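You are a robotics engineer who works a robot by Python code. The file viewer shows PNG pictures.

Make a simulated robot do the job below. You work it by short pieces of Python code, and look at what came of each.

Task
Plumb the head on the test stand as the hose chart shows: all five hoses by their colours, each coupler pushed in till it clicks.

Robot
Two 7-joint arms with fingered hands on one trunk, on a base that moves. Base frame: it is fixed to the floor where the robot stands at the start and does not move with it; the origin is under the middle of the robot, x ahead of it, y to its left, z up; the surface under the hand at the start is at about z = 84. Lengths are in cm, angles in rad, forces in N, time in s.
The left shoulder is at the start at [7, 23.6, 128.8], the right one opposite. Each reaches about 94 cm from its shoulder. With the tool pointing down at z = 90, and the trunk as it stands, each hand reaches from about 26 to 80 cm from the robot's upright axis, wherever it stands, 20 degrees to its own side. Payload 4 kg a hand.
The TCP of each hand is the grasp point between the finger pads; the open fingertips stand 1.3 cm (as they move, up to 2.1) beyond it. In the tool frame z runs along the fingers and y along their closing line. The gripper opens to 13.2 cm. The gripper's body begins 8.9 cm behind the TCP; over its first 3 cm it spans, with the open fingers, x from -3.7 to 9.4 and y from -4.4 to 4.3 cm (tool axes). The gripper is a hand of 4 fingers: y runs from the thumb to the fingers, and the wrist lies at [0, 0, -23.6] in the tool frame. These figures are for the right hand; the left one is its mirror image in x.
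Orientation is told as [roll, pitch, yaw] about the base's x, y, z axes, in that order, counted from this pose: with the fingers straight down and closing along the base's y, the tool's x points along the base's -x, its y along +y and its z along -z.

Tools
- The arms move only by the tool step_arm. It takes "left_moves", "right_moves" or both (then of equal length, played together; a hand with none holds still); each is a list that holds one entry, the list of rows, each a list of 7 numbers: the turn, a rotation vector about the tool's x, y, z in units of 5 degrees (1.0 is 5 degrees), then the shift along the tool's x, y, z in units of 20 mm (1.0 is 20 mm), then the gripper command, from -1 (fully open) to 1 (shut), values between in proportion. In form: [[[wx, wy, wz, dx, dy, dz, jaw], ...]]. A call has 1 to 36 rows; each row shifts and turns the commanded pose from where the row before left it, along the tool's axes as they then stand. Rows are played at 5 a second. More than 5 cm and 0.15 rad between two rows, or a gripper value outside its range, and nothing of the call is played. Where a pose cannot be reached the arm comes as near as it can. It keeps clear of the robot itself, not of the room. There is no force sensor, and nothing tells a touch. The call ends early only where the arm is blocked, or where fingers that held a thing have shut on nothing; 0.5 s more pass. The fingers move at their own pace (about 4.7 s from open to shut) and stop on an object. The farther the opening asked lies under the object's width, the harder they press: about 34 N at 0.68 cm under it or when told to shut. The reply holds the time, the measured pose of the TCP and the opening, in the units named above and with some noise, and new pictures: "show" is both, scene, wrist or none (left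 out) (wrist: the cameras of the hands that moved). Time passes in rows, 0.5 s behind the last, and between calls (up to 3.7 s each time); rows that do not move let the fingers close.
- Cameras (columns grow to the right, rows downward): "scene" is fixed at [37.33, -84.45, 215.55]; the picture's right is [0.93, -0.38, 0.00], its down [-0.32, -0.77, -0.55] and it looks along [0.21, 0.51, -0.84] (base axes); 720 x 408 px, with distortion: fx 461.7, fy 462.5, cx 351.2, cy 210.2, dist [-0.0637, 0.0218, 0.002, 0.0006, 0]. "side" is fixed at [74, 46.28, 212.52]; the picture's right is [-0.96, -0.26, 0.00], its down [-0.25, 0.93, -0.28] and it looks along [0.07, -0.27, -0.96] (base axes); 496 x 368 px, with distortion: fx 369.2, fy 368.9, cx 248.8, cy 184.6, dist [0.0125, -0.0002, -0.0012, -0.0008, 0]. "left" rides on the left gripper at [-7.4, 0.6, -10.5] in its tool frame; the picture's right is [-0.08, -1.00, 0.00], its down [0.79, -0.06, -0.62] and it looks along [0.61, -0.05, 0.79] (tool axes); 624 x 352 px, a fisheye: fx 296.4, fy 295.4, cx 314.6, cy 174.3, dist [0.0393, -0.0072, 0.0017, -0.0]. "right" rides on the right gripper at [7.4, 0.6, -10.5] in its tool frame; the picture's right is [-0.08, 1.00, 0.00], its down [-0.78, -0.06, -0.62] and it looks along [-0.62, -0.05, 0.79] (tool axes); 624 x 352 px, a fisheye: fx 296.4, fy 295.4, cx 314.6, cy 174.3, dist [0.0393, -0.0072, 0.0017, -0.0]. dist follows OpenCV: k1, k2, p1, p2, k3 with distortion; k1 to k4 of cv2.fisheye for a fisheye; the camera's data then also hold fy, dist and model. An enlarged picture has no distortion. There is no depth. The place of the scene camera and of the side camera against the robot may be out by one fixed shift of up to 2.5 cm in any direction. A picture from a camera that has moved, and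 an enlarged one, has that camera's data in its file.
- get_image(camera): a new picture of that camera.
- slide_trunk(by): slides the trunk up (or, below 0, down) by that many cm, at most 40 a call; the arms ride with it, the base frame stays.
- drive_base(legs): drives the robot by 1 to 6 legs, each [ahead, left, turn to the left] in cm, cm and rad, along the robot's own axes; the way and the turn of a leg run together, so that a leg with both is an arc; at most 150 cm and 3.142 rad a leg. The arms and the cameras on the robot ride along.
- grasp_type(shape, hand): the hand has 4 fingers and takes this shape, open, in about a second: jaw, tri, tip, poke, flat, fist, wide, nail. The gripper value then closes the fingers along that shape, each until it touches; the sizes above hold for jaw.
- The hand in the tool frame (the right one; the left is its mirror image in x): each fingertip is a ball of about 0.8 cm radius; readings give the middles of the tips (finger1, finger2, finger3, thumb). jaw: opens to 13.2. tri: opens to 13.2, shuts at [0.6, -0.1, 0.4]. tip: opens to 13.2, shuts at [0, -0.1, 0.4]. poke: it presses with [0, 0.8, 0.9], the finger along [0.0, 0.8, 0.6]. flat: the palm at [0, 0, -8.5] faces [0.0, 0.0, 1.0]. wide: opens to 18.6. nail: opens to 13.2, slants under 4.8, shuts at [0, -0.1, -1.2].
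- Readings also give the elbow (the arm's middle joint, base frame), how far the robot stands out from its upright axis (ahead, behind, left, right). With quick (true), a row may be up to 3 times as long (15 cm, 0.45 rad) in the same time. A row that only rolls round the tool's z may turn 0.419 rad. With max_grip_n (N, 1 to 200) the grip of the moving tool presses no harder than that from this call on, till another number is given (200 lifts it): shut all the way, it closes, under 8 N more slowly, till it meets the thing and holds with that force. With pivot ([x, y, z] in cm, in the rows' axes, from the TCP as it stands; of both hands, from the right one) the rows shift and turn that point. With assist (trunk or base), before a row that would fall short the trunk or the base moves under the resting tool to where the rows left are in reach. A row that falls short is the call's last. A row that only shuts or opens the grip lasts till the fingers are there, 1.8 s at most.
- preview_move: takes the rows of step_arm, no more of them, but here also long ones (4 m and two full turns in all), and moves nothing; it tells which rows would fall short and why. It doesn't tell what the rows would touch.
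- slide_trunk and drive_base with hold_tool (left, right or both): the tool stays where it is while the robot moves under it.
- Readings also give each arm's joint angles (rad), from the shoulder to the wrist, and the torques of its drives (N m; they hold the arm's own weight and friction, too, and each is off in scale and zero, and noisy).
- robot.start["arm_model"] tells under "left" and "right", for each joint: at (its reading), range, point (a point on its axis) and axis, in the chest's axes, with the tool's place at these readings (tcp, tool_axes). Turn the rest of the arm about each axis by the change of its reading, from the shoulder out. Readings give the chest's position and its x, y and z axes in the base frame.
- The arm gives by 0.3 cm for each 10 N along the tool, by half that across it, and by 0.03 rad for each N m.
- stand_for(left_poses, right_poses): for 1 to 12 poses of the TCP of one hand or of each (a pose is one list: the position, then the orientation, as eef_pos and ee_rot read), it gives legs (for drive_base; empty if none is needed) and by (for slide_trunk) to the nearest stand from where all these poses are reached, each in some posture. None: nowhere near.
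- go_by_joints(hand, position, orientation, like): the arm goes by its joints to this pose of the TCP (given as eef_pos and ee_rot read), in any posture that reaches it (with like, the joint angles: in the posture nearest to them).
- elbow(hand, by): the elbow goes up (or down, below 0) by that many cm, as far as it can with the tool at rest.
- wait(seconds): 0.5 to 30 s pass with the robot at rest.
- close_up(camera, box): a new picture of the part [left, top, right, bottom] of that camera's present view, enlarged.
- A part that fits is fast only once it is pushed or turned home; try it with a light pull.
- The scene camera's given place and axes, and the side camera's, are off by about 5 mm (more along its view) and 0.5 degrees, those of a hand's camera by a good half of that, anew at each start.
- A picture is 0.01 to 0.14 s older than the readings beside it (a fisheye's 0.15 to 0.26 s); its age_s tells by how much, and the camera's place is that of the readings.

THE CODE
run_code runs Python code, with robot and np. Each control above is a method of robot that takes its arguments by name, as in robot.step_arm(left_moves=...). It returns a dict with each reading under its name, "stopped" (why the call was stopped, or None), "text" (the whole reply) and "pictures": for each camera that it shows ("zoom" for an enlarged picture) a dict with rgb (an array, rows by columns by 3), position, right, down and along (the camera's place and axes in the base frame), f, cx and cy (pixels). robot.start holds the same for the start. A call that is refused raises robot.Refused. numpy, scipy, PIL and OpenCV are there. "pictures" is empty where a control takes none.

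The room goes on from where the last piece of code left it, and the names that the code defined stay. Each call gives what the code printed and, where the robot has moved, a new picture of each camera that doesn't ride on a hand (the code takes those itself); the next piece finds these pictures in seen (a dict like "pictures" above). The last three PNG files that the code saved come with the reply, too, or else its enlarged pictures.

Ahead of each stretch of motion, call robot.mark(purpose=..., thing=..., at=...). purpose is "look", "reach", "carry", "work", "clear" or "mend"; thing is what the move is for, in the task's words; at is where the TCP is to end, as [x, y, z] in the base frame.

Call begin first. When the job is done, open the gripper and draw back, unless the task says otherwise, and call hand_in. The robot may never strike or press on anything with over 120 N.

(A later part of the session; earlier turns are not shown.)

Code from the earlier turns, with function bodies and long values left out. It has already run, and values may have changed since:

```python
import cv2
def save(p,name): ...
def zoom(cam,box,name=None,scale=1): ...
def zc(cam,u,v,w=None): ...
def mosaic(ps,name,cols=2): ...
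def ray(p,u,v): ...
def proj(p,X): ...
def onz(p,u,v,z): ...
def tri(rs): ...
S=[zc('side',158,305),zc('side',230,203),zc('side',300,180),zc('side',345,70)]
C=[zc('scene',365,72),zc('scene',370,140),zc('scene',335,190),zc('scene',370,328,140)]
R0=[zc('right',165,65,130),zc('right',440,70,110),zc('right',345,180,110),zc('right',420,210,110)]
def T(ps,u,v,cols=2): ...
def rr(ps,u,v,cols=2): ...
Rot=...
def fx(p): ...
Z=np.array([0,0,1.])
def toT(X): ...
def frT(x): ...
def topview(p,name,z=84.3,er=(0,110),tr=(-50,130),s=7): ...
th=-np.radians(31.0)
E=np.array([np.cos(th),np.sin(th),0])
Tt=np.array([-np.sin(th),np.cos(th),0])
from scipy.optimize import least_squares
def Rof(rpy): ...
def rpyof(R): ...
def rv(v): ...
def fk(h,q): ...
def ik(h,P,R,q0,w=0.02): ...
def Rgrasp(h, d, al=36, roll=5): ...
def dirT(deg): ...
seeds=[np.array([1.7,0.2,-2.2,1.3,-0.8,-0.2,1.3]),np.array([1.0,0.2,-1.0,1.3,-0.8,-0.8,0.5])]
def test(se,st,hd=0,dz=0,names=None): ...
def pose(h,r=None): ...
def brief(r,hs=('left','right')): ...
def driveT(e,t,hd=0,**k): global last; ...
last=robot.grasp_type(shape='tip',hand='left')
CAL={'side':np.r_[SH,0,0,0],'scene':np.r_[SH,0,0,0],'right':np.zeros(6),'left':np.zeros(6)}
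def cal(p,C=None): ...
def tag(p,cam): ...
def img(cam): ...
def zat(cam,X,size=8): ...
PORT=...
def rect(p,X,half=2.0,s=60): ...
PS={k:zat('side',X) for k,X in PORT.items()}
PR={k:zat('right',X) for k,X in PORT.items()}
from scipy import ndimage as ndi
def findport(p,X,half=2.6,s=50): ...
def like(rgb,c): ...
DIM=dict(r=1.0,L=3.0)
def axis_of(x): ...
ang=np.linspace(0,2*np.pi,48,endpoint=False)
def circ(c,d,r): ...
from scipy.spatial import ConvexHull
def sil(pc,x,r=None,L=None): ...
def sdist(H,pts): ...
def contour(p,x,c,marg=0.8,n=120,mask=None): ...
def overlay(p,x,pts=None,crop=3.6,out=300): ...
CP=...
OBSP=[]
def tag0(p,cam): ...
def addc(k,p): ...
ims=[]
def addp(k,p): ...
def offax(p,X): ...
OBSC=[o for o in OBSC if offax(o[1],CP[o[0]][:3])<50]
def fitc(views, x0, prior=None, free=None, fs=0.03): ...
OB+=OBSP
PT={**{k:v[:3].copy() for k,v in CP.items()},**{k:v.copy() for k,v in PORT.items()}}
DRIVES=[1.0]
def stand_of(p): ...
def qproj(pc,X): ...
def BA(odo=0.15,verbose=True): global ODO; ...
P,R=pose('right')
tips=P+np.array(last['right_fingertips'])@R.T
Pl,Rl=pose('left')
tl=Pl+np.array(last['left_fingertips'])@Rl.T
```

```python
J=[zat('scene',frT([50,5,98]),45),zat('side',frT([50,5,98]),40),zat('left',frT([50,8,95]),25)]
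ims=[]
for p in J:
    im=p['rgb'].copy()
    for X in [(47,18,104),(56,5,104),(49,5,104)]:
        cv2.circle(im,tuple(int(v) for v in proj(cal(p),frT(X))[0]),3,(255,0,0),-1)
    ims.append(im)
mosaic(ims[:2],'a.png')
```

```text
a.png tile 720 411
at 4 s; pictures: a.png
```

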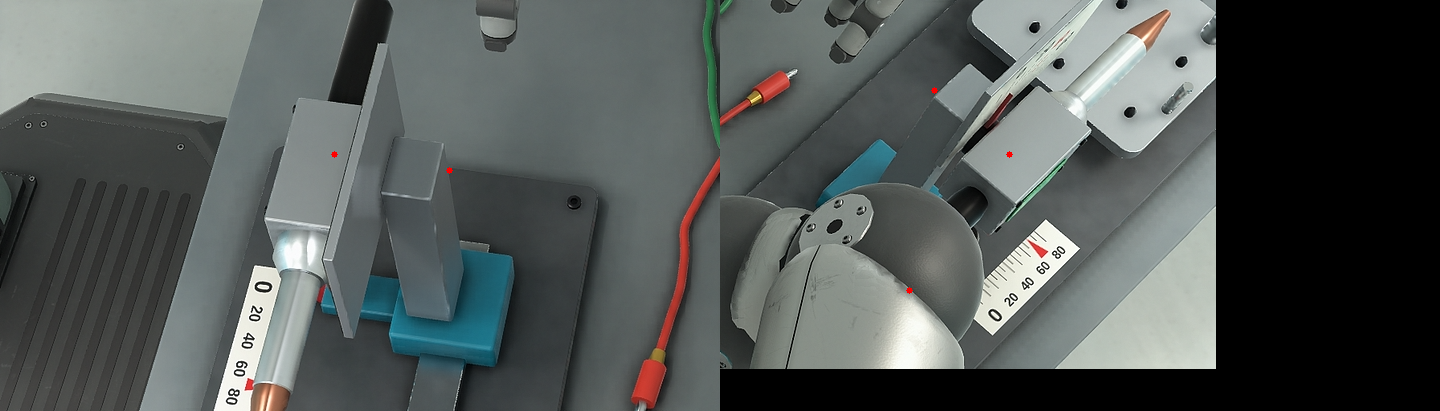

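```python
for a,b in [((444,143),(214,97)),((386,44),(268,95)),((433,199),(249,65))]:
    X,e=tri([ray(cal(J[0]),*a),ray(cal(J[1]),*b)]); print(toT(X),e)
from scipy.spatial.transform import Slerp
GRIP={'left':-1.,'right':-1.}
def gw(w): return float(np.clip(1-2*w/13.2,-1,1))
def dense(start,wps,vm,wm,smooth):
    Ps=np.array([start[0]]+[w[0] for w in wps]); Rs=Rot.from_matrix([start[1]]+[w[1] for w in wps])
    c=np.maximum(np.maximum(np.linalg.norm(np.diff(Ps,axis=0),axis=1)/vm,(Rs[:-1].inv()*Rs[1:]).magnitude()/wm),1e-3); s=np.r_[0,np.cumsum(c)]
    u=np.linspace(0,s[-1],400); P=np.stack([np.interp(u,s,Ps[:,i]) for i in range(3)],1); Q=Slerp(s,Rs)(np.clip(u,0,s[-1])).as_quat()
    for i in range(1,len(Q)):
        if Q[i]@Q[i-1]<0: Q[i]*=-1
    if smooth and len(wps)>1:
        Y=np.c_[P,Q]; Y2=np.vstack([2*Y[0]-Y[:0:-1],Y,2*Y[-1]-Y[-2::-1]]); Y=ndi.gaussian_filter1d(Y2,smooth/(u[1]-u[0]),axis=0)[399:799]; P,Q=Y[:,:3],Y[:,3:]
    R=Rot.from_quat(Q); c=np.maximum(np.maximum(np.linalg.norm(np.diff(P,axis=0),axis=1)/vm,(R[:-1].inv()*R[1:]).magnitude()/wm),1e-9)
    return np.r_[0,np.cumsum(c)],P,R
def prof(n,ramp=3):
    k=np.arange(n); v=np.minimum(1,np.minimum(k+0.7,n-k-0.3)/ramp); return v
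def plan(moves,g={},vm=3.6,wm=0.135,smooth=0.7,nmin=1,start={},gspan=(0,0)):
    Ds={h:dense(start.get(h) or pose(h),w,vm,wm,smooth) for h,w in moves.items()}
    need=max(d[0][-1] for d in Ds.values()); n=nmin
    while prof(n).sum()<need: n+=1
    fr=np.r_[0,np.cumsum(prof(n))]; fr/=fr[-1]; out={}
    for h,(s,P,R) in Ds.items():
        u=np.clip(fr*s[-1],0,s[-1]); Pk=np.stack([np.interp(u,s,P[:,i]) for i in range(3)],1); Rk=Slerp(s,R)(u); rows=[]
        for i in range(n):
            gg=g.get(h,GRIP[h]) if fr[i+1]>=gspan[0] else GRIP[h]
            rows.append([*map(float,np.degrees((Rk[i].inv()*Rk[i+1]).as_rotvec())/5),*map(float,Rk[i].inv().apply(Pk[i+1]-Pk[i])/2),float(gg)])
        out[h]=rows
    return out
def preview(rows):
    r=robot.preview_move(**{h+'_moves':[v[:36]] for h,v in rows.items()}); print(len(list(rows.values())[0]),'rows:',r['text']); return r
def play(rows,goal=None,quiet=False,**k):
    global last
    n=len(list(rows.values())[0])
    for i in range(0,n,36):
        last=robot.step_arm(**{h+'_moves':[v[i:i+36]] for h,v in rows.items()},**k)
        for h,v in rows.items(): GRIP[h]=v[i:i+36][-1][6]
        if last['stopped']: print(last['text']); break
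    if not quiet: brief(last,rows.keys())
    if goal:
        for h,(P,R) in goal.items():
            p,r_=pose(h); print('  err',h,toT(p-P),toT(np.degrees(Rot.from_matrix(r_@R.T).as_rotvec())))
    return last
def go(moves,g={},kw={},**k):
    return play(plan(moves,g,**k),{h:w[-1] for h,w in moves.items()},**kw)
PINCH=np.array([0,-0.1,0.95])
def grasp_pose(h,x,up=0.15,back=0.4,al=36,roll=2):
    d=dirT(np.degrees(x[3])); R=Rgrasp(h,d,al,roll); return x[:3]-back*d+up*Z-R@PINCH,R
Pg,Rg=grasp_pose('right',CP['rR'])
Pl,Rl=pose('left')
Lw=(frT([58,76,106]),Rgrasp('left',dirT(10)))
mv={'right':[(frT([67,5,106]),Rgrasp('right',dirT(-85),30,2)),(Pg+3.5*Z,Rg)],
    'left':[(frT([54,61,114]),Rgrasp('left',dirT(-85),14,0)),Lw]}
rows=plan(mv,{'right':gw(3.6),'left':gw(3.6)}); r=preview(rows)
```

```text
[ 55.53   6.18 105.12] [0.01, 0.01]
[ 52.22   8.24 112.08] [0.07, 0.07]
[ 55.56   2.41 105.06] [0.09, 0.09]
28 rows: every row is in reach
left fingertips at the last pose, as now bent (base frame): [[82.6, 26.7, 106.7], [86.3, 28.3, 106.5], [86.2, 25.6, 109.4], [91.5, 42.3, 105.3]]
right fingertips at the last pose, as now bent (base frame): [[69.7, -37.9, 89.2], [65.6, -38.3, 89.1], [67.2, -40.7, 91.9], [54.1, -28.7, 88.6]]
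at 4 s; pictures: scene, side
```

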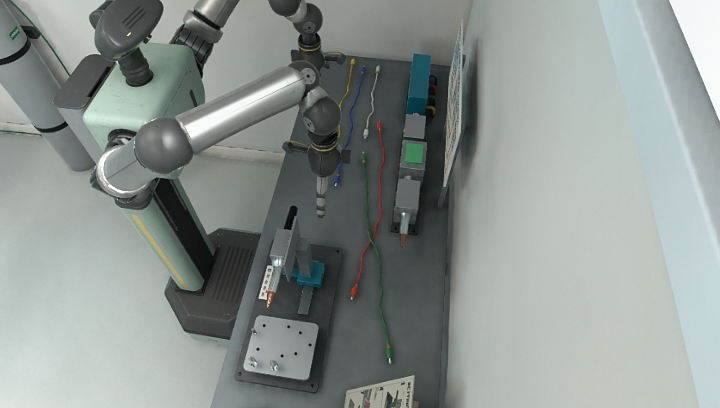

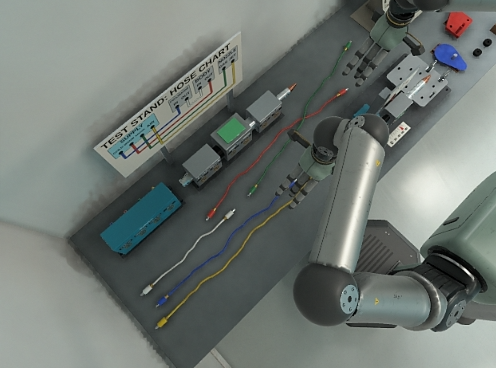

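```python
def boxd(X,lo,hi): X=toT(X); return np.linalg.norm(np.maximum(0,np.maximum(np.array(lo)-X,X-np.array(hi))),axis=-1)
JIG=[((51.4,-12,95),(52.3,8.3,112.1)),((52,2.4,84),(55.6,6.2,105.1)),((44,-15,98),(51,18,107))]
def armline(pts): return np.vstack([np.linspace(pts[i],pts[j],15) for i,j in[(2,3),(3,4),(4,5),(5,6)]])
def manifold(h,P,R,se,st,dz=0,hd=0):
    Rb=rv(Z*(th+np.radians(hd))); pb=frT([se+0.3,st,128.8+dz]); out=[]
    for j3 in np.arange(-2.55,-1.0,0.3):
        s=seeds[0].copy(); s[2]=j3; s[6]=1.8
        q,e=ik(h,Rb.T@(P-pb),Rb.T@R,s,w=np.array([.01,.01,.3,.01,.01,.01,.01]))
        pts=fk(h,q)[2]@Rb.T+pb
        print('   ',round(e,2),q,toT(pts[3]),toT(pts[4]),'jig',round(min(boxd(armline(pts),*b).min() for b in JIG),1))
for st,dz in[(27,0),(27,4),(38,0),(45,0)]:
    print(st,dz); manifold('right',Pg,Rg,5,st,dz)
```

```text
27 0
    0.23 [ 1.39 -0.22 -2.57  0.38 -1.47  0.35  2.38] [ 44.43  12.52 120.32] [ 68.61  22.33 109.63] jig 8.7
    0.23 [ 1.39 -0.22 -2.57  0.38 -1.47  0.35  2.38] [ 44.43  12.52 120.32] [ 68.61  22.33 109.63] jig 8.7
    0.23 [ 1.39 -0.22 -2.57  0.38 -1.47  0.35  2.38] [ 44.43  12.52 120.32] [ 68.61  22.33 109.63] jig 8.7
    0.23 [ 1.39 -0.22 -2.57  0.38 -1.47  0.35  2.38] [ 44.43  12.52 120.32] [ 68.61  22.33 109.63] jig 8.7
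    0.23 [ 1.39 -0.22 -2.57  0.38 -1.47  0.35  2.38] [ 44.43  12.52 120.32] [ 68.61  22.33 109.63] jig 8.7
    0.23 [ 1.39 -0.22 -2.57  0.38 -1.47  0.35  2.38] [ 44.43  12.52 120.32] [ 68.61  22.33 109.63] jig 8.7
27 4
    1.07 [ 1.3  -0.23 -2.57  0.29 -1.42  0.32  2.38] [ 43.39  12.9  121.35] [ 67.71  21.83 110.22] jig 9.4
    1.07 [ 1.3  -0.23 -2.57  0.29 -1.42  0.32  2.38] [ 43.39  12.9  121.35] [ 67.71  21.83 110.22] jig 9.4
    1.07 [ 1.3  -0.23 -2.57  0.29 -1.42  0.32  2.38] [ 43.39  12.9  121.35] [ 67.71  21.83 110.22] jig 9.4
    1.07 [ 1.3  -0.23 -2.57  0.29 -1.42  0.32  2.38] [ 43.39  12.9  121.35] [ 67.71  21.83 110.22] jig 9.4
    1.07 [ 1.3  -0.23 -2.57  0.29 -1.42  0.32  2.38] [ 43.39  12.9  121.35] [ 67.71  21.83 110.22] jig 9.4
    1.07 [ 1.3  -0.23 -2.57  0.29 -1.42  0.32  2.38] [ 43.39  12.9  121.35] [ 67.71  21.83 110.22] jig 9.4
38 0
    0.0 [ 1.53  0.06 -2.55  0.74 -1.32  0.25  2.46] [ 46.5   14.13 124.78] [ 69.26  22.01 110.11] jig 11.6
    0.0 [ 1.45  0.11 -2.25  0.62 -1.45 -0.01  2.31] [ 46.17  13.04 122.71] [ 70.65  20.89 111.13] jig 10.1
    0.0 [ 1.44  0.12 -2.21  0.6  -1.47 -0.05  2.29] [ 46.12  12.93 122.45] [ 70.82  20.66 111.27] jig 9.9
    0.01 [ 1.44  0.12 -2.21  0.6  -1.47 -0.05  2.29] [ 46.12  12.92 122.45] [ 70.82  20.66 111.27] jig 9.9
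    0.01 [ 1.44  0.12 -2.21  0.6  -1.47 -0.05  2.29] [ 46.12  12.91 122.45] [ 70.82  20.65 111.27] jig 9.9
    0.01 [ 1.44  0.12 -2.21  0.6  -1.47 -0.05  2.29] [ 46.12  12.91 122.45] [ 70.82  20.65 111.27] jig 9.9
45 0
    0.0 [ 1.54  0.19 -2.55  0.76 -1.27  0.2   2.38] [ 46.22  16.7  125.15] [ 69.62  21.88 110.29] jig 12.8
    0.0 [ 1.46  0.24 -2.25  0.65 -1.39 -0.05  2.23] [ 45.76  15.47 123.17] [ 70.78  20.68 111.26] jig 11.6
    0.0 [ 1.39  0.28 -1.96  0.57 -1.47 -0.3   2.12] [ 45.32  14.73 121.57] [ 71.49  18.99 112.01] jig 10.2
    0.0 [ 1.39  0.28 -1.96  0.57 -1.47 -0.3   2.12] [ 45.31  14.73 121.57] [ 71.49  18.99 112.01] jig 10.2
    0.01 [ 1.39  0.28 -1.96  0.57 -1.47 -0.3   2.12] [ 45.31  14.73 121.56] [ 71.5   18.98 112.01] jig 10.2
    0.01 [ 1.39  0.28 -1.96  0.57 -1.47 -0.3   2.12] [ 45.31  14.73 121.55] [ 71.5   18.97 112.01] jig 10.2
at 4 s; pictures: none, as the robot has not moved
```

```python
robot.mark(purpose='reach',thing='red hose coupler',at=Pg.tolist())
DRIVES.append(last['time']+0.05); driveT(5,38)
Lw=(frT([58,78,106]),Rgrasp('left',dirT(10)))
mv={'right':[(frT([67,8,106]),Rgrasp('right',dirT(-80),28,2)),(Pg+3.5*Z,Rg)],
    'left':[(frT([54,67,114]),Rgrasp('left',dirT(-85),14,0)),Lw]}
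rows=plan(mv,{'right':gw(3.6),'left':gw(3.6)}); r=preview(rows)
if 'every row is in reach' in r['text']:
    play(rows,{h:w[-1] for h,w in mv.items()}); print(last['right_fingertips'])
    mosaic([img('right'),img('left')],'a.png')
    mosaic([zat('right',CP['rR'][:3]+2*Z,9),zat('scene',CP['rR'][:3]+6*Z)],'b.png')
```

```text
t 6.0 stopped None base [  4.58  37.47 128.81] 0.12
  left T [ 49.3  57.3 121. ] w 13.17 q [ 2.48  0.65 -1.98  2.   -1.46  0.7  -1.9 ] elb [ 30.64  80.47 150.63] 
    tau [13.74 -4.59  6.52 -5.19  0.18 -0.07  0.36] tips [0.02, 7.42, 0.48] [0.01, -7.64, 0.42]
  right T [ 60.2   21.96 124.16] w 13.2 q [ 2.43  0.34 -2.15  1.47 -1.46  0.81  0.94] elb [ 35.31   5.22 153.14] 
    tau [17.88  0.61  4.63 -6.24  0.18  0.1   0.26] tips [0.01, 7.36, 0.51] [0.0, -7.59, 0.45]
28 rows: every row is in reach
left fingertips at the last pose, as now bent (base frame): [[83.6, 28.2, 106.5], [87.2, 29.8, 106.3], [87.2, 27.1, 109.2], [92.5, 43.8, 105.1]]
right fingertips at the last pose, as now bent (base frame): [[69.8, -37.8, 89.0], [65.7, -38.2, 88.8], [67.3, -40.6, 91.7], [54.1, -28.6, 88.4]]
t 12.7 stopped None base [  4.58  37.44 128.61] 0.0
  right T [68.87  2.59 88.97] w 3.4 q [ 1.63  0.1  -2.53  0.87 -1.35  0.24  2.48] elb [ 46.55  12.87 128.06] 
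    tau [24.89  1.52  1.95 -5.07 -0.71 -0.52  0.3 ] tips [0.05, 2.49, 0.49] [-0.06, -2.72, 0.44]
  left T [ 57.85  77.8  105.92] w 3.75 q [ 2.24  1.46 -2.16  2.23 -1.13 -0.35  0.89] elb [ 17.81  95.69 131.71] 
    tau [10.01 -9.53  8.56 -0.83  1.04 -0.39  0.41] tips [0.07, 2.6, 0.51] [0.05, -2.83, 0.27]
  err right [ 0.1   0.08 -0.16] [-0.04  0.15  0.05]
  err left [-0.15 -0.2  -0.08] [-0.09  0.13  0.11]
[[2.22, 10.17, -1.14], [0.05, 2.49, 0.49], [-2.32, 10.16, -1.18], [-0.06, -2.72, 0.44]]
a.png tile 624 352
b.png tile 720 624
at 13 s; pictures: scene, side, a.png, b.png
```

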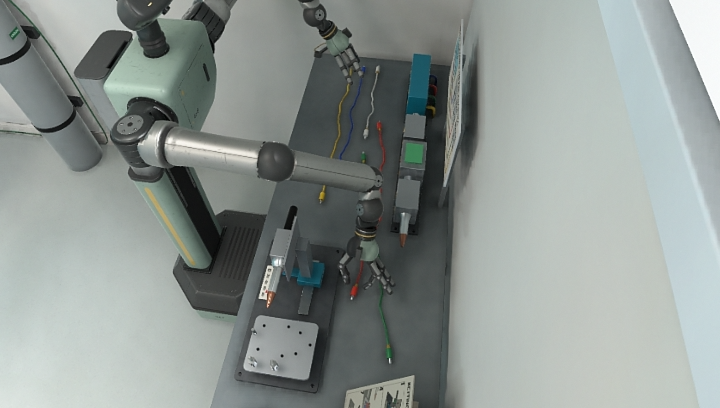

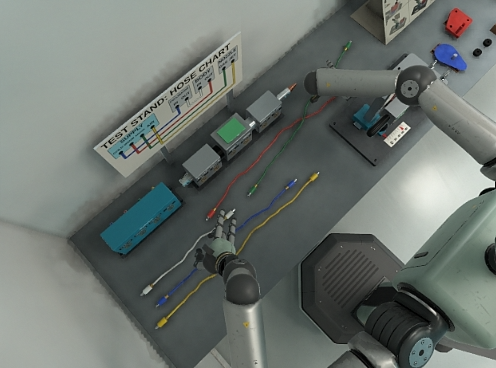

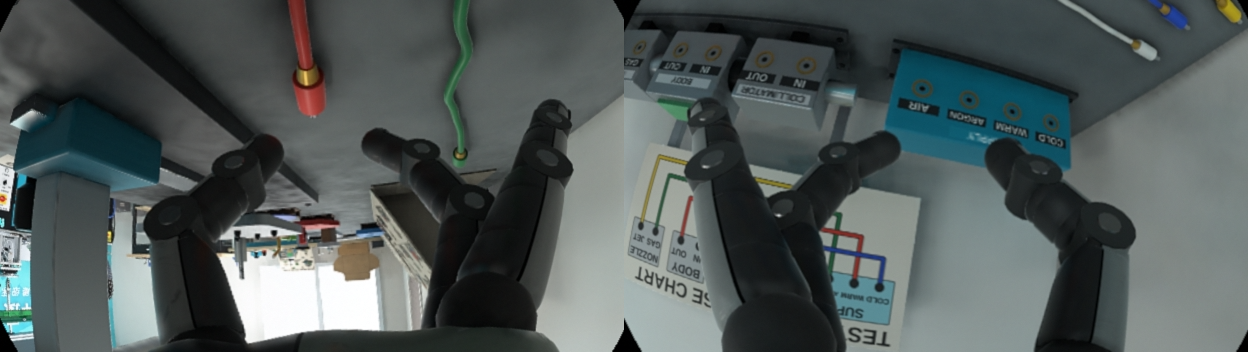

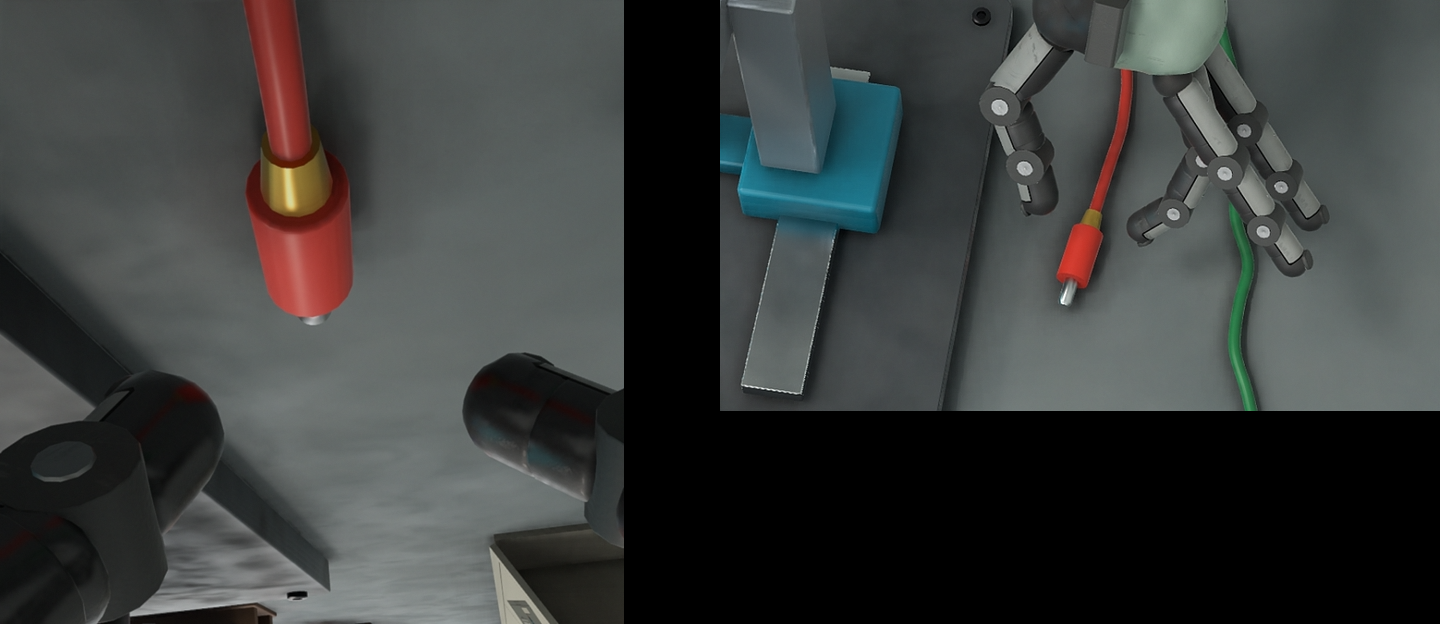

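```python
def seeports(h,ks,size=7):
    ims=[]
    for k in ks:
        p=zat(h,PORT[k],size); uv,im,dia=findport(p,PORT[k]); ims.append(im); print(k,round(dia,2),end='; ')
        if 0.62<dia<0.86: OB.append((k,p,uv))
    return ims
LY=np.array([2,2,.02,.3,.005])
def seec(h,k,add=True):
    p=zat(h,CP[k][:3],7); pts=contour(p,CP[k],k[0]); x,c=fitc([(p,pts)],CP[k],(CP[k],LY))
    if add: OB.append((k,p,proj(cal(p),x[:3])[0]))
    print(k,toT(x[:3]),np.degrees(x[3:]),round(c,1)); return overlay(p,x,pts,out=260),x
ims=seeports('left',['BOUT','BIN','COUT','CIN','AIR','ARGON','WARM','COLD'])
ims+=[seec('right','rR')[0],seec('right','gR')[0],seec('left','wL')[0]]
mosaic(ims,'a.png',4)
BA()
def ballov(h,size=9):
    P,R=pose(h); tips=P+np.array(last[h+'_fingertips'])@R.T; p=zat(h,(tips[1]+tips[3])/2,size); pc=cal(p); im=p['rgb'].copy()
    for t in tips[[1,3]]:
        d=t-pc['position']; d/=np.linalg.norm(d); cv2.polylines(im,[np.round(proj(pc,circ(t,d,0.8))*8).astype(np.int32)],True,(255,255,0),1,cv2.LINE_AA,3)
    return im
mosaic([ballov('right',8),ballov('left',8)],'b.png')
```

```text
BOUT 0.72; BIN 0.77; COUT 0.77; CIN 0.78; AIR 0.77; ARGON 0.77; WARM 0.77; COLD 0.76; rR [68.46  1.16 84.71] [-98.61   0.05] 21.1
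gR [ 80.85 -15.65  84.71] [-76.8   -0.19] 44.5
wL [ 63.17 101.86  84.72] [89.54  0.05] 25.0
a.png tile 260 260
side [ 0.56 -0.13 -1.51] [-0.03  0.11  0.16]
scene [ 0.65 -0.78 -1.65] [0.12 0.08 0.2 ]
right [ 0.22 -0.35 -0.29] [ 0.18 -0.23 -0.06]
left [0.16 0.09 0.27] [ 0.03 -0.09 -0.14]
odo [[ 0.11  0.03  0.01]
 [-0.13 -0.02  0.02]] cost 7.715358137896637 57
AIR [77.16 78.26 90.52]; ARGON [77.14 84.26 90.52]; BIN [77.27 49.71 90.51]; BOUT [77.28 43.7  90.5 ]; CIN [77.21 63.64 90.52]; COLD [77.09 96.27 90.52]; COUT [77.23 57.83 90.52]; GAS [77.32 34.58 90.51]; JET [77.34 28.77 90.52]; WARM [77.11 90.27 90.53]; bL [ 57.22 100.37  84.81]; bR [56.18 41.79 84.81]; gL [64.01 53.17 84.83]; gR [ 80.9  -15.39  84.82]; rL [67.71 69.48 84.83]; rR [68.46  1.48 84.82]; wL [ 63.27 101.64  84.82]; wR [63.21 65.1  84.82]; yL [ 52.08 104.54  84.82]; yR [52.4  34.03 84.82]; 
worst [('rR', 'right', 0, 0.02), ('bL', 'scene', 4.2, 0.02), ('gR', 'right', 0, 0.02), ('rR', 'side', 0, 0.02), ('gL', 'scene', 4.2, 0.02)]
b.png tile 624 624
at 13 s; pictures: a.png, b.png
```

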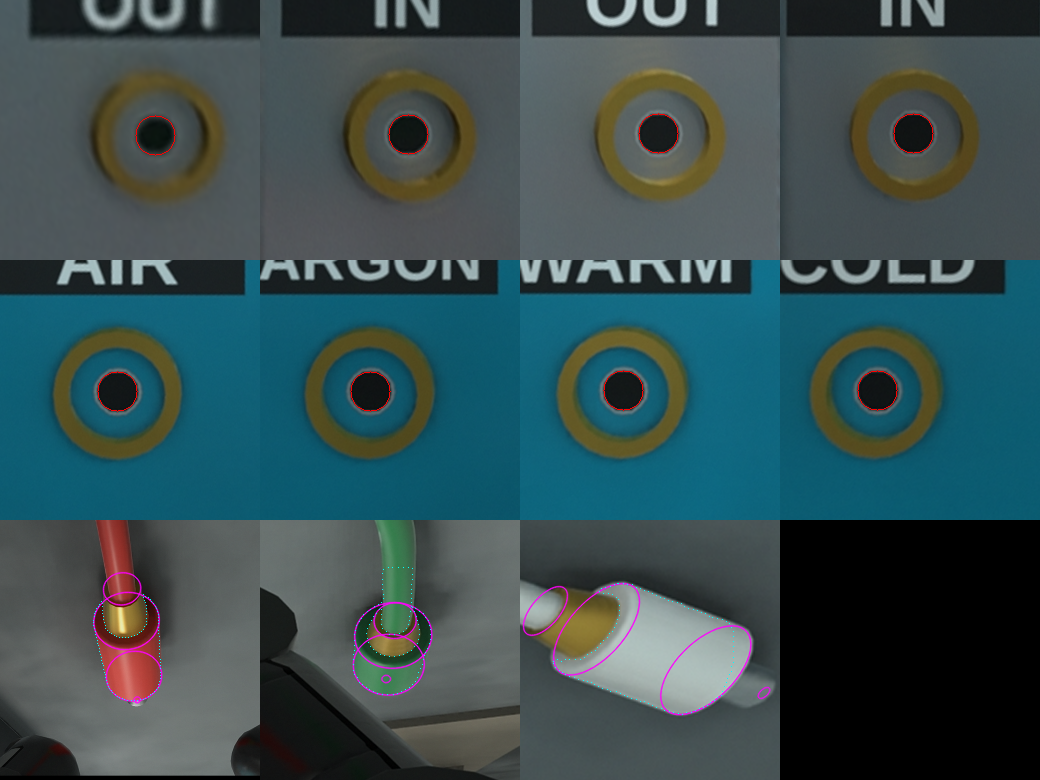

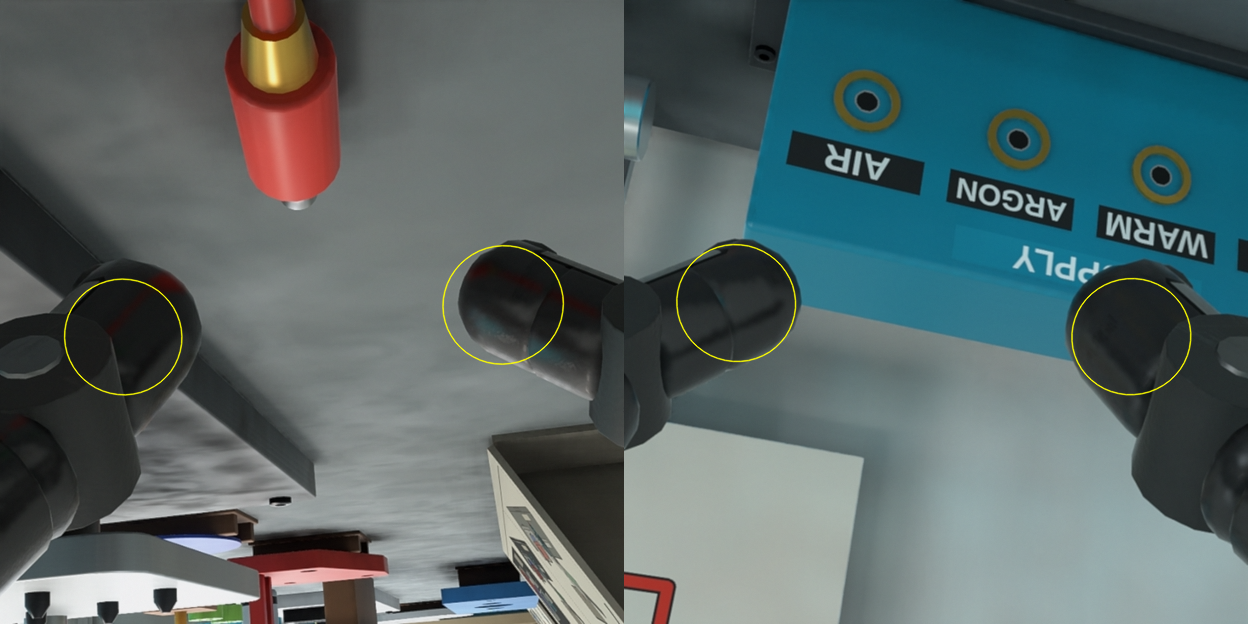

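```python
OBF=[]
for h,uvs in[('right',[(517,302),(129,331)]),('left',[(742-624,300),(1139-624,333)])]:
    P,R=pose(h); tt=np.array(last[h+'_fingertips']); tips=P+tt@R.T; p=zat(h,(tips[1]+tips[3])/2,8)
    for t,uv in zip(tt[[1,3]],uvs):
        o,d=ray(p,*uv); OBF.append((h,R.T@(o-P),R.T@d,t))
def BA(odo=0.15,verbose=True):
    global ODO
    names=sorted({o[0] for o in OB}); cams=list(CAL); shots=sorted({(o[1]['cam'],o[1]['time']) for o in OB if o[1]['cam'] in('left','right')}); ns=len(DRIVES)
    x0=np.concatenate([CAL[c] for c in cams]+[PT[n] for n in names]+[np.zeros(6*len(shots)+3*ns)])
    rays=[ray(p,*uv) for _,p,uv in OB]; O=np.array([r[0] for r in rays]); D=np.array([r[1] for r in rays])
    ci=np.array([cams.index(o[1]['cam']) for o in OB]); ni=np.array([names.index(o[0]) for o in OB])
    hand=np.array([o[1]['cam'] in('left','right') for o in OB]); si=np.array([shots.index((o[1]['cam'],o[1]['time'])) if h else len(shots) for o,h in zip(OB,hand)])
    oi=np.array([stand_of(o[1])-1 if h else -1 for o,h in zip(OB,hand)]); TR=np.array([o[1]['toolR'] if h else np.eye(3) for o,h in zip(OB,hand)])
    lying=[i for i,n in enumerate(names) if n not in PORT and n[0] in 'rgbwy']; pi_=[i for i,n in enumerate(names) if n in PORT]; c0=frT([70,55,90])
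    def un(x):
        a=24+3*len(names); b=a+6*len(shots)
        return x[:24].reshape(4,6),x[24:a].reshape(-1,3),np.vstack([x[a:b].reshape(-1,6),np.zeros(6)]),np.vstack([x[b:].reshape(-1,3),np.zeros(3)])
    def err(x):
        c,P,s,od=un(x)
        o=O+np.einsum('nij,nj->ni',TR,c[ci,:3])+s[si,:3]; w=np.einsum('nij,nj->ni',TR,c[ci,3:])+s[si,3:]+od[oi,2:3]*Z
        o=o+np.c_[od[oi,:2],0*oi]+np.cross(od[oi,2:3]*Z,o-c0)
        d=Rot.from_rotvec(w).apply(D); v=P[ni]-o; dist=np.linalg.norm(v,axis=1)
        return v-d*np.sum(v*d,1)[:,None],dist
    def f(x):
        c,P,s,od=un(x); e,dist=err(x); sg=np.where(hand,0.012+0.0004*dist,0.03)
        Q=toT(P[pi_]); A_=np.c_[np.ones(len(Q)),Q[:,1]]
        ef=[np.cross(t-o-c[cams.index(h),:3],d+np.cross(c[cams.index(h),3:],d))/0.06 for h,o,d,t in OBF]
        return np.concatenate(ef+[(e/sg[:,None]).ravel(),(c[0,:3]-c[1,:3])/0.7,(c[0,:3]+c[1,:3])/4,c[:2,3:].ravel()/0.007,c[2:,:3].ravel()/0.25,c[2:,3:].ravel()/0.005,s[:,:3].ravel()/0.03,s[:,3:].ravel()/0.0015,(od/[odo,odo,odo/50]).ravel(),(P[lying,2]-P[lying,2].mean())/0.03,(Q[:,2]-Q[:,2].mean())/0.05,(Q[:,0]-A_@np.linalg.lstsq(A_,Q[:,0],rcond=None)[0])/0.05])
    s=least_squares(f,x0,loss='soft_l1',f_scale=2.5,max_nfev=25); c,P,sh,ODO=un(s.x)
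    for i,k in enumerate(cams): CAL[k]=c[i]
    for i,n in enumerate(names):
        PT[n]=P[i]
        if n in PORT: PORT[n]=P[i]
    if verbose:
        for k in cams: print(k,CAL[k][:3],np.degrees(CAL[k][3:]))
        print('odo',(ODO[:-1]*[1,1,57.3]).ravel(),'cost',s.cost,len(OB))
        for n in names: print(n,toT(PT[n]),end='; ')
        e=np.linalg.norm(err(s.x)[0],axis=1); print('\nworst',[(OB[i][0],OB[i][1]['cam'],OB[i][1]['time'],round(float(e[i]),2)) for i in np.argsort(-e)[:5]])
BA(0.15);BA(0.03)
for k in CP: CP[k][:3]=PT[k]
im,x=seec('right','rR',False)
p=zat('right',CP['rR'][:3],7); pts=contour(p,CP['rR'],'r')
for L_ in (2.6,2.68):
    DIM['L']=L_; x2,c=fitc([(p,pts)],CP['rR'],(CP['rR'],np.array([2,2,2,.3,.003]))); print(toT(x2[:3]),np.degrees(x2[3:]),c)
```

```text
side [ 0.64 -0.33 -1.51] [0.   0.14 0.11]
scene [ 0.64 -0.9  -1.83] [0.18 0.12 0.15]
right [ 0.14 -0.47 -0.27] [ 0.13 -0.2  -0.03]
left [0.22 0.19 0.22] [ 0.11 -0.24 -0.12]
odo [-0.2  -0.05  0.03  0.05 -0.1  -0.02] cost 12.211621879637796 57
AIR [77.21 78.11 90.52]; ARGON [77.2  84.12 90.52]; BIN [77.29 49.59 90.5 ]; BOUT [77.31 43.57 90.49]; CIN [77.25 63.5  90.51]; COLD [77.16 96.12 90.52]; COUT [77.27 57.69 90.51]; GAS [77.33 34.45 90.5 ]; JET [77.34 28.64 90.51]; WARM [77.18 90.12 90.52]; bL [ 57.29 100.25  84.82]; bR [56.2  41.68 84.83]; gL [64.04 53.05 84.85]; gR [ 80.84 -15.48  84.83]; rL [67.75 69.35 84.84]; rR [68.43  1.38 84.84]; wL [ 63.34 101.51  84.84]; wR [63.25 64.98 84.84]; yL [ 52.16 104.43  84.83]; yR [52.42 33.93 84.84]; 
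worst [('gR', 'right', 0, 0.03), ('rR', 'right', 0, 0.02), ('rR', 'side', 0, 0.02), ('bL', 'scene', 4.2, 0.02), ('gL', 'side', 0, 0.02)]
side [ 0.62 -0.29 -1.48] [0.03 0.12 0.11]
scene [ 0.66 -0.81 -1.88] [0.19 0.11 0.14]
right [ 0.14 -0.46 -0.28] [ 0.11 -0.15 -0.04]
left [0.22 0.18 0.27] [ 0.13 -0.13 -0.09]
odo [-0.03 -0.   -0.01  0.01 -0.01  0.  ] cost 15.841794961547379 57
AIR [77.2  78.2  90.53]; ARGON [77.19 84.21 90.54]; BIN [77.28 49.67 90.51]; BOUT [77.29 43.66 90.5 ]; CIN [77.24 63.58 90.52]; COLD [77.15 96.21 90.54]; COUT [77.25 57.78 90.53]; GAS [77.31 34.53 90.51]; JET [77.33 28.73 90.52]; WARM [77.17 90.21 90.54]; bL [ 57.28 100.35  84.83]; bR [56.19 41.78 84.83]; gL [64.03 53.14 84.85]; gR [ 80.82 -15.37  84.83]; rL [67.74 69.44 84.85]; rR [68.41  1.48 84.85]; wL [ 63.33 101.6   84.84]; wR [63.23 65.07 84.85]; yL [ 52.15 104.53  84.84]; yR [52.4  34.02 84.84]; 
worst [('rR', 'right', 0, 0.04), ('rR', 'side', 0, 0.02), ('gR', 'right', 0, 0.02), ('BIN', 'right', 4.2, 0.02), ('gR', 'scene', 4.2, 0.02)]
rR [68.37  1.43 84.85] [-98.45   0.05] 21.2
[68.38  1.48 84.88] [-98.46   0.06] 21.905562307943324
[68.37  1.39 84.82] [-98.47   0.05] 21.037758181976862
at 13 s; pictures: 112_zoom.png, 113_zoom.png, 114_zoom.png
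```

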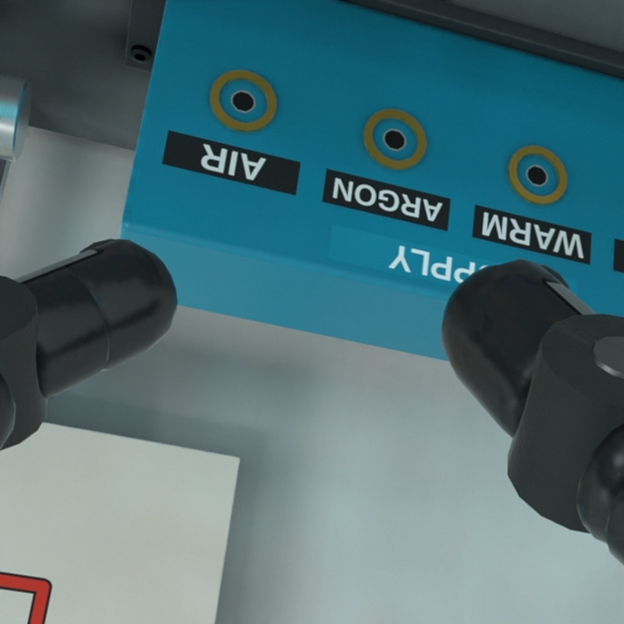

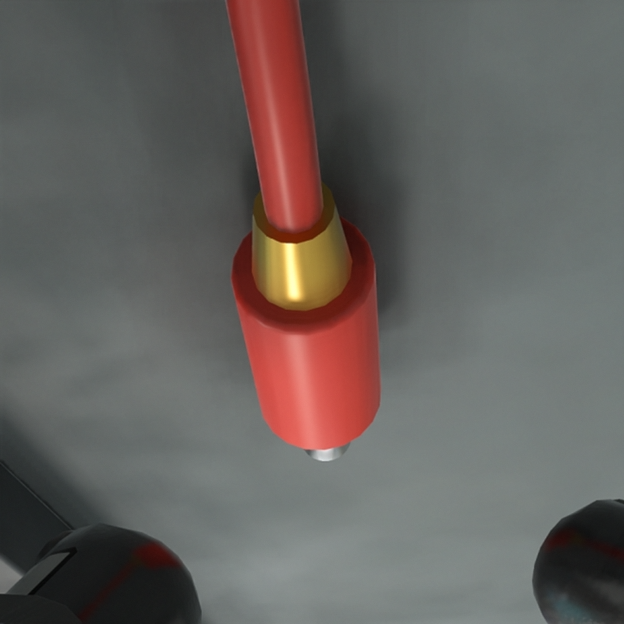

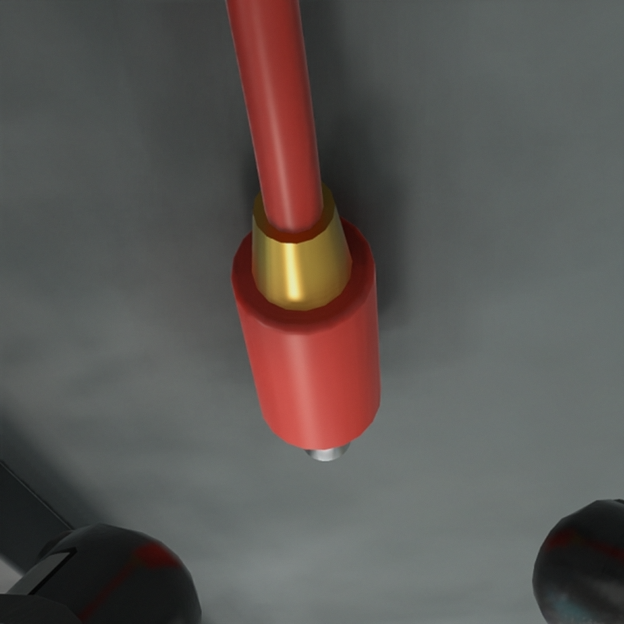

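```python
DIM['L']=2.65
PINCH=np.array([0,0,0.47]); SG={'right':1,'left':-1}
def grasp_pose(h,x,up=0.22,back=0.5,al=37,roll=1,dy=2):
    d=dirT(np.degrees(x[3])); R=Rgrasp(h,dirT(np.degrees(x[3])+dy*SG[h]),al,roll); return x[:3]-back*d+up*Z-R@PINCH,R
CP['rR']=x
Pg,Rg=grasp_pose('right',x)
robot.mark(purpose='reach',thing='red hose coupler',at=Pg.tolist())
go({'right':[(Pg,Rg)]},{'right':gw(2.8)},vm=1.6)
def tipsT(h):
    P,R=pose(h); return toT(P+np.array(last[h+'_fingertips'])@R.T)
print(tipsT('right'))
mosaic([ballov('right',7),zat('scene',x[:3]+3*Z)],'a.png')
```

```text
t 14.2 stopped None base [  4.58  37.44 128.76] 0.0
  right T [68.55  2.16 85.61] w 2.76 q [ 1.54  0.09 -2.49  0.8  -1.35  0.17  2.44] elb [ 46.35  12.87 125.01] 
    tau [22.93  1.37  1.5  -3.96 -0.41 -0.38  0.39] tips [0.04, 2.09, 0.51] [0.06, -2.48, 0.33]
  err right [ 0.07 -0.05  0.17] [-0.04 -0.14  0.08]
[[79.08  3.64 85.43]
 [70.6   1.66 85.22]
 [78.63 -0.03 88.11]
 [66.07  2.29 85.26]]
a.png tile 720 624
at 14 s; pictures: scene, side, a.png
```

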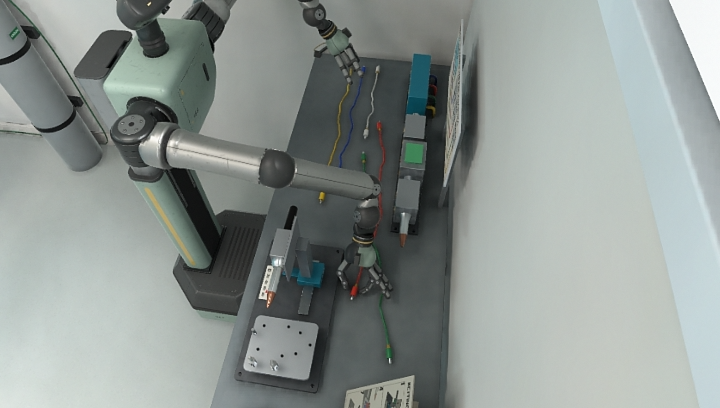

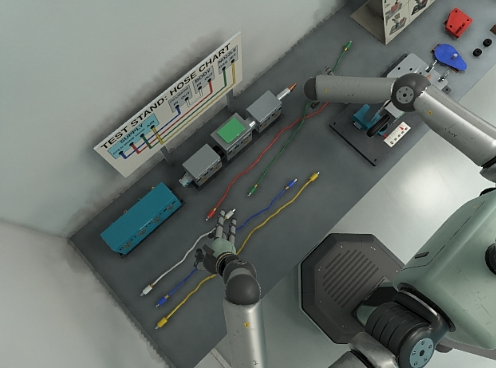

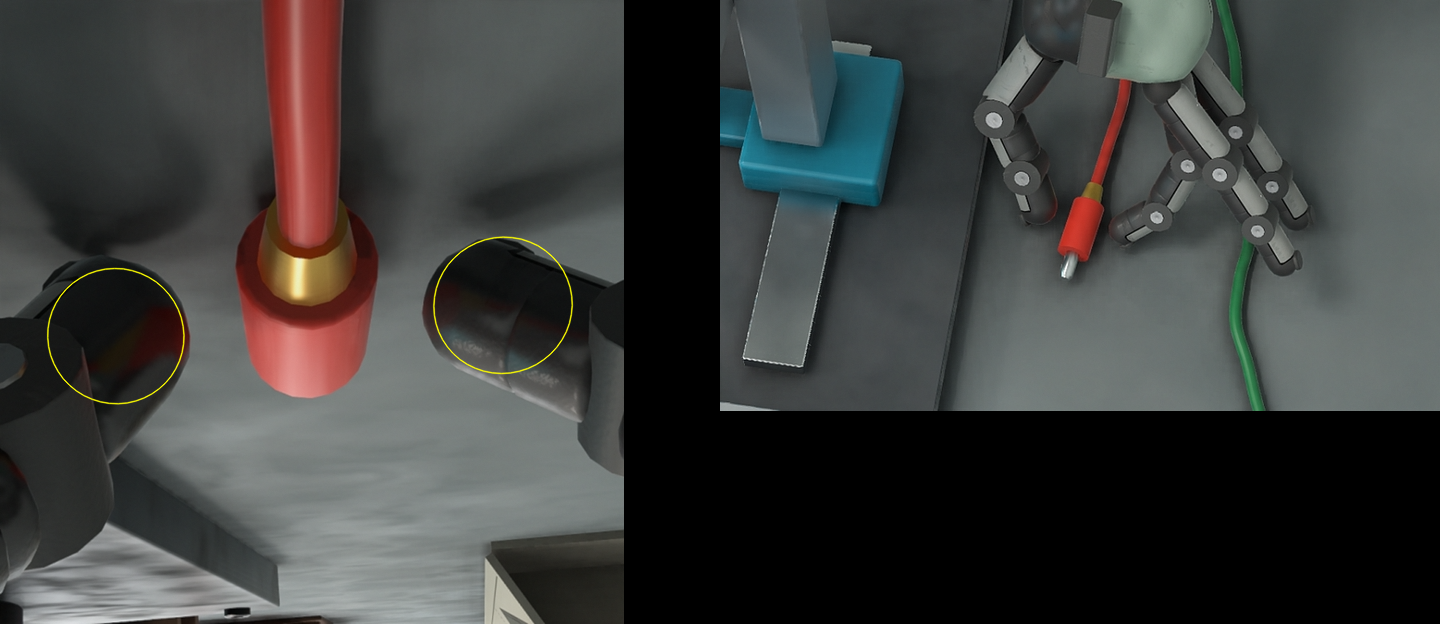

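```python
def row(h,dw=np.zeros(3),g=None,w=np.zeros(3),R=None):
    R=pose(h)[1] if R is None else R
    return [*map(float,np.degrees(R.T@w)/5),*map(float,R.T@dw/2),float(GRIP[h] if g is None else g)]
play({'right':[row('right',-0.15*Z),row('right',g=1),row('right',g=1)]})
print(tipsT('right'))
mosaic([ballov('right',7),zat('scene',x[:3]+3*Z)],'a.png')
```

```text
t 16.3 stopped None base [  4.58  37.44 128.76] 0.0
  right T [68.33  2.18 85.52] w 1.24 q [ 1.54  0.1  -2.49  0.8  -1.34  0.17  2.44] elb [ 46.7   12.83 125.11] 
    tau [21.79  0.67  2.47 -3.87  0.4   0.17  0.14] tips [0.03, 1.13, 0.37] [0.03, -1.44, 0.16]
[[77.7   3.23 84.63]
 [69.43  1.86 85.24]
 [76.91 -0.51 87.24]
 [66.89  2.27 85.34]]
a.png tile 720 624
at 16 s; pictures: scene, side, a.png
```

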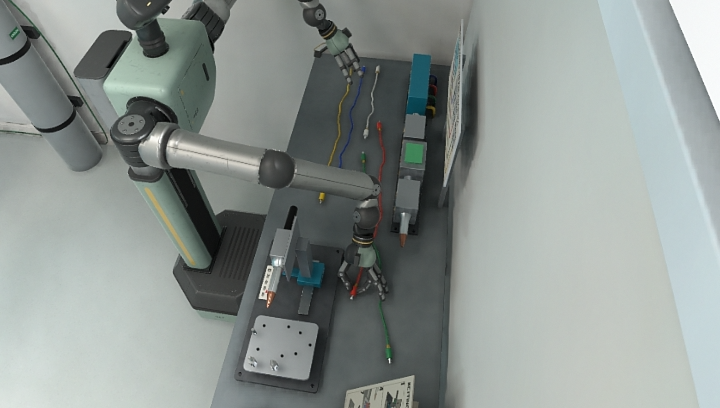

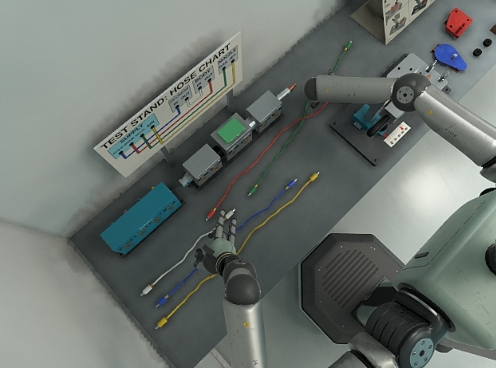

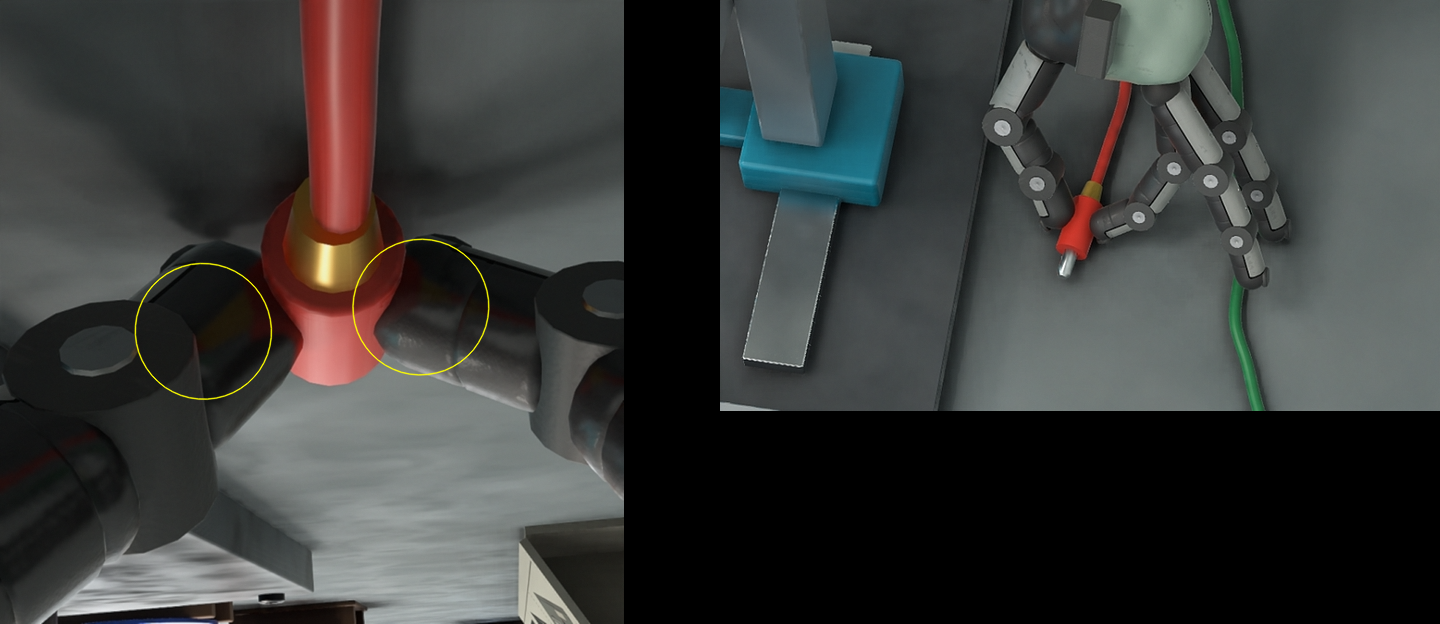

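```python
print(last['right_fingertips'])
INH={}
def inhand(h,c,x0=None,cams=(),sig=None):
    P,R=pose(h)
    if x0 is None:
        ct,dt=INH[h]; d=R@dt; x0=np.r_[P+R@ct,np.arctan2(d@Tt,d@E),np.arcsin(d[2])]
    sig=np.array([.5,.5,.5,.2,.2]) if sig is None else np.array(sig)
    ps=[zat(h,x0[:3],7)]+[zat(cm,x0[:3]) for cm in cams]; x=x0
    for marg in (0.7,0.25,0.15):
        V=[(p,contour(p,x,c,marg)) for p in ps]; V=[v for v in V if v[1] is not None]
        x,cost=fitc(V,x,(x0,sig),fs=0.03 if marg<0.5 else 0.1)
    INH[h]=(R.T@(x[:3]-P),R.T@axis_of(x))
    print('held',toT(x[:3]),np.degrees(x[3:]),'in tool',INH[h][0],INH[h][1],round(cost,1))
    return x,[overlay(p,x,pts,out=400) for p,pts in V]
x1,im1=inhand('right','r',CP['rR'],('scene',))
robot.mark(purpose='carry',thing='red hose coupler',at=(PORT['BOUT']-2.3*E).tolist())
P,R=pose('right')
go({'right':[(P+frT([0,1.0,4]),R),(P+frT([-0.5,6,11]),rv(Z*0.15)@R)]},vm=2.5)
x2,im2=inhand('right','r',None,('scene',))
print(last['right_fingertips'])
mosaic(im1+im2,'a.png'); save(zat('scene',frT([68,18,90]),60),'b.png')
```

```text
[[2.33, 9.18, -0.34], [0.03, 1.13, 0.37], [-2.29, 8.87, -0.14], [0.03, -1.44, 0.16]]
held [68.34  1.65 84.74] [-100.96   -3.81] in tool [0.06 0.05 0.94] [-0.76 -0.08  0.65] 75.2
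t 19.1 stopped None base [  4.58  37.44 128.87] 0.0
  right T [67.86  8.08 96.38] w 1.11 q [ 1.81  0.13 -2.38  1.18 -1.47  0.13  2.49] elb [ 46.11  11.9  135.04] 
    tau [24.28  0.98  3.82 -3.95 -0.88 -0.5   0.3 ] tips [0.03, 1.13, 0.37] [0.03, -1.47, 0.27]
  err right [ 0.03 -0.1  -0.14] [-0.01  0.46 -0.34]
held [67.8   7.53 95.66] [-89.96   0.08] in tool [-0.01 -0.09  0.91] [-0.8  -0.03  0.6 ] 70.3
[[2.27, 7.79, 0.39], [0.03, 1.13, 0.37], [-2.36, 7.57, 0.39], [0.03, -1.47, 0.27]]
a.png tile 400 400
at 19 s; pictures: scene, side, a.png, b.png
```

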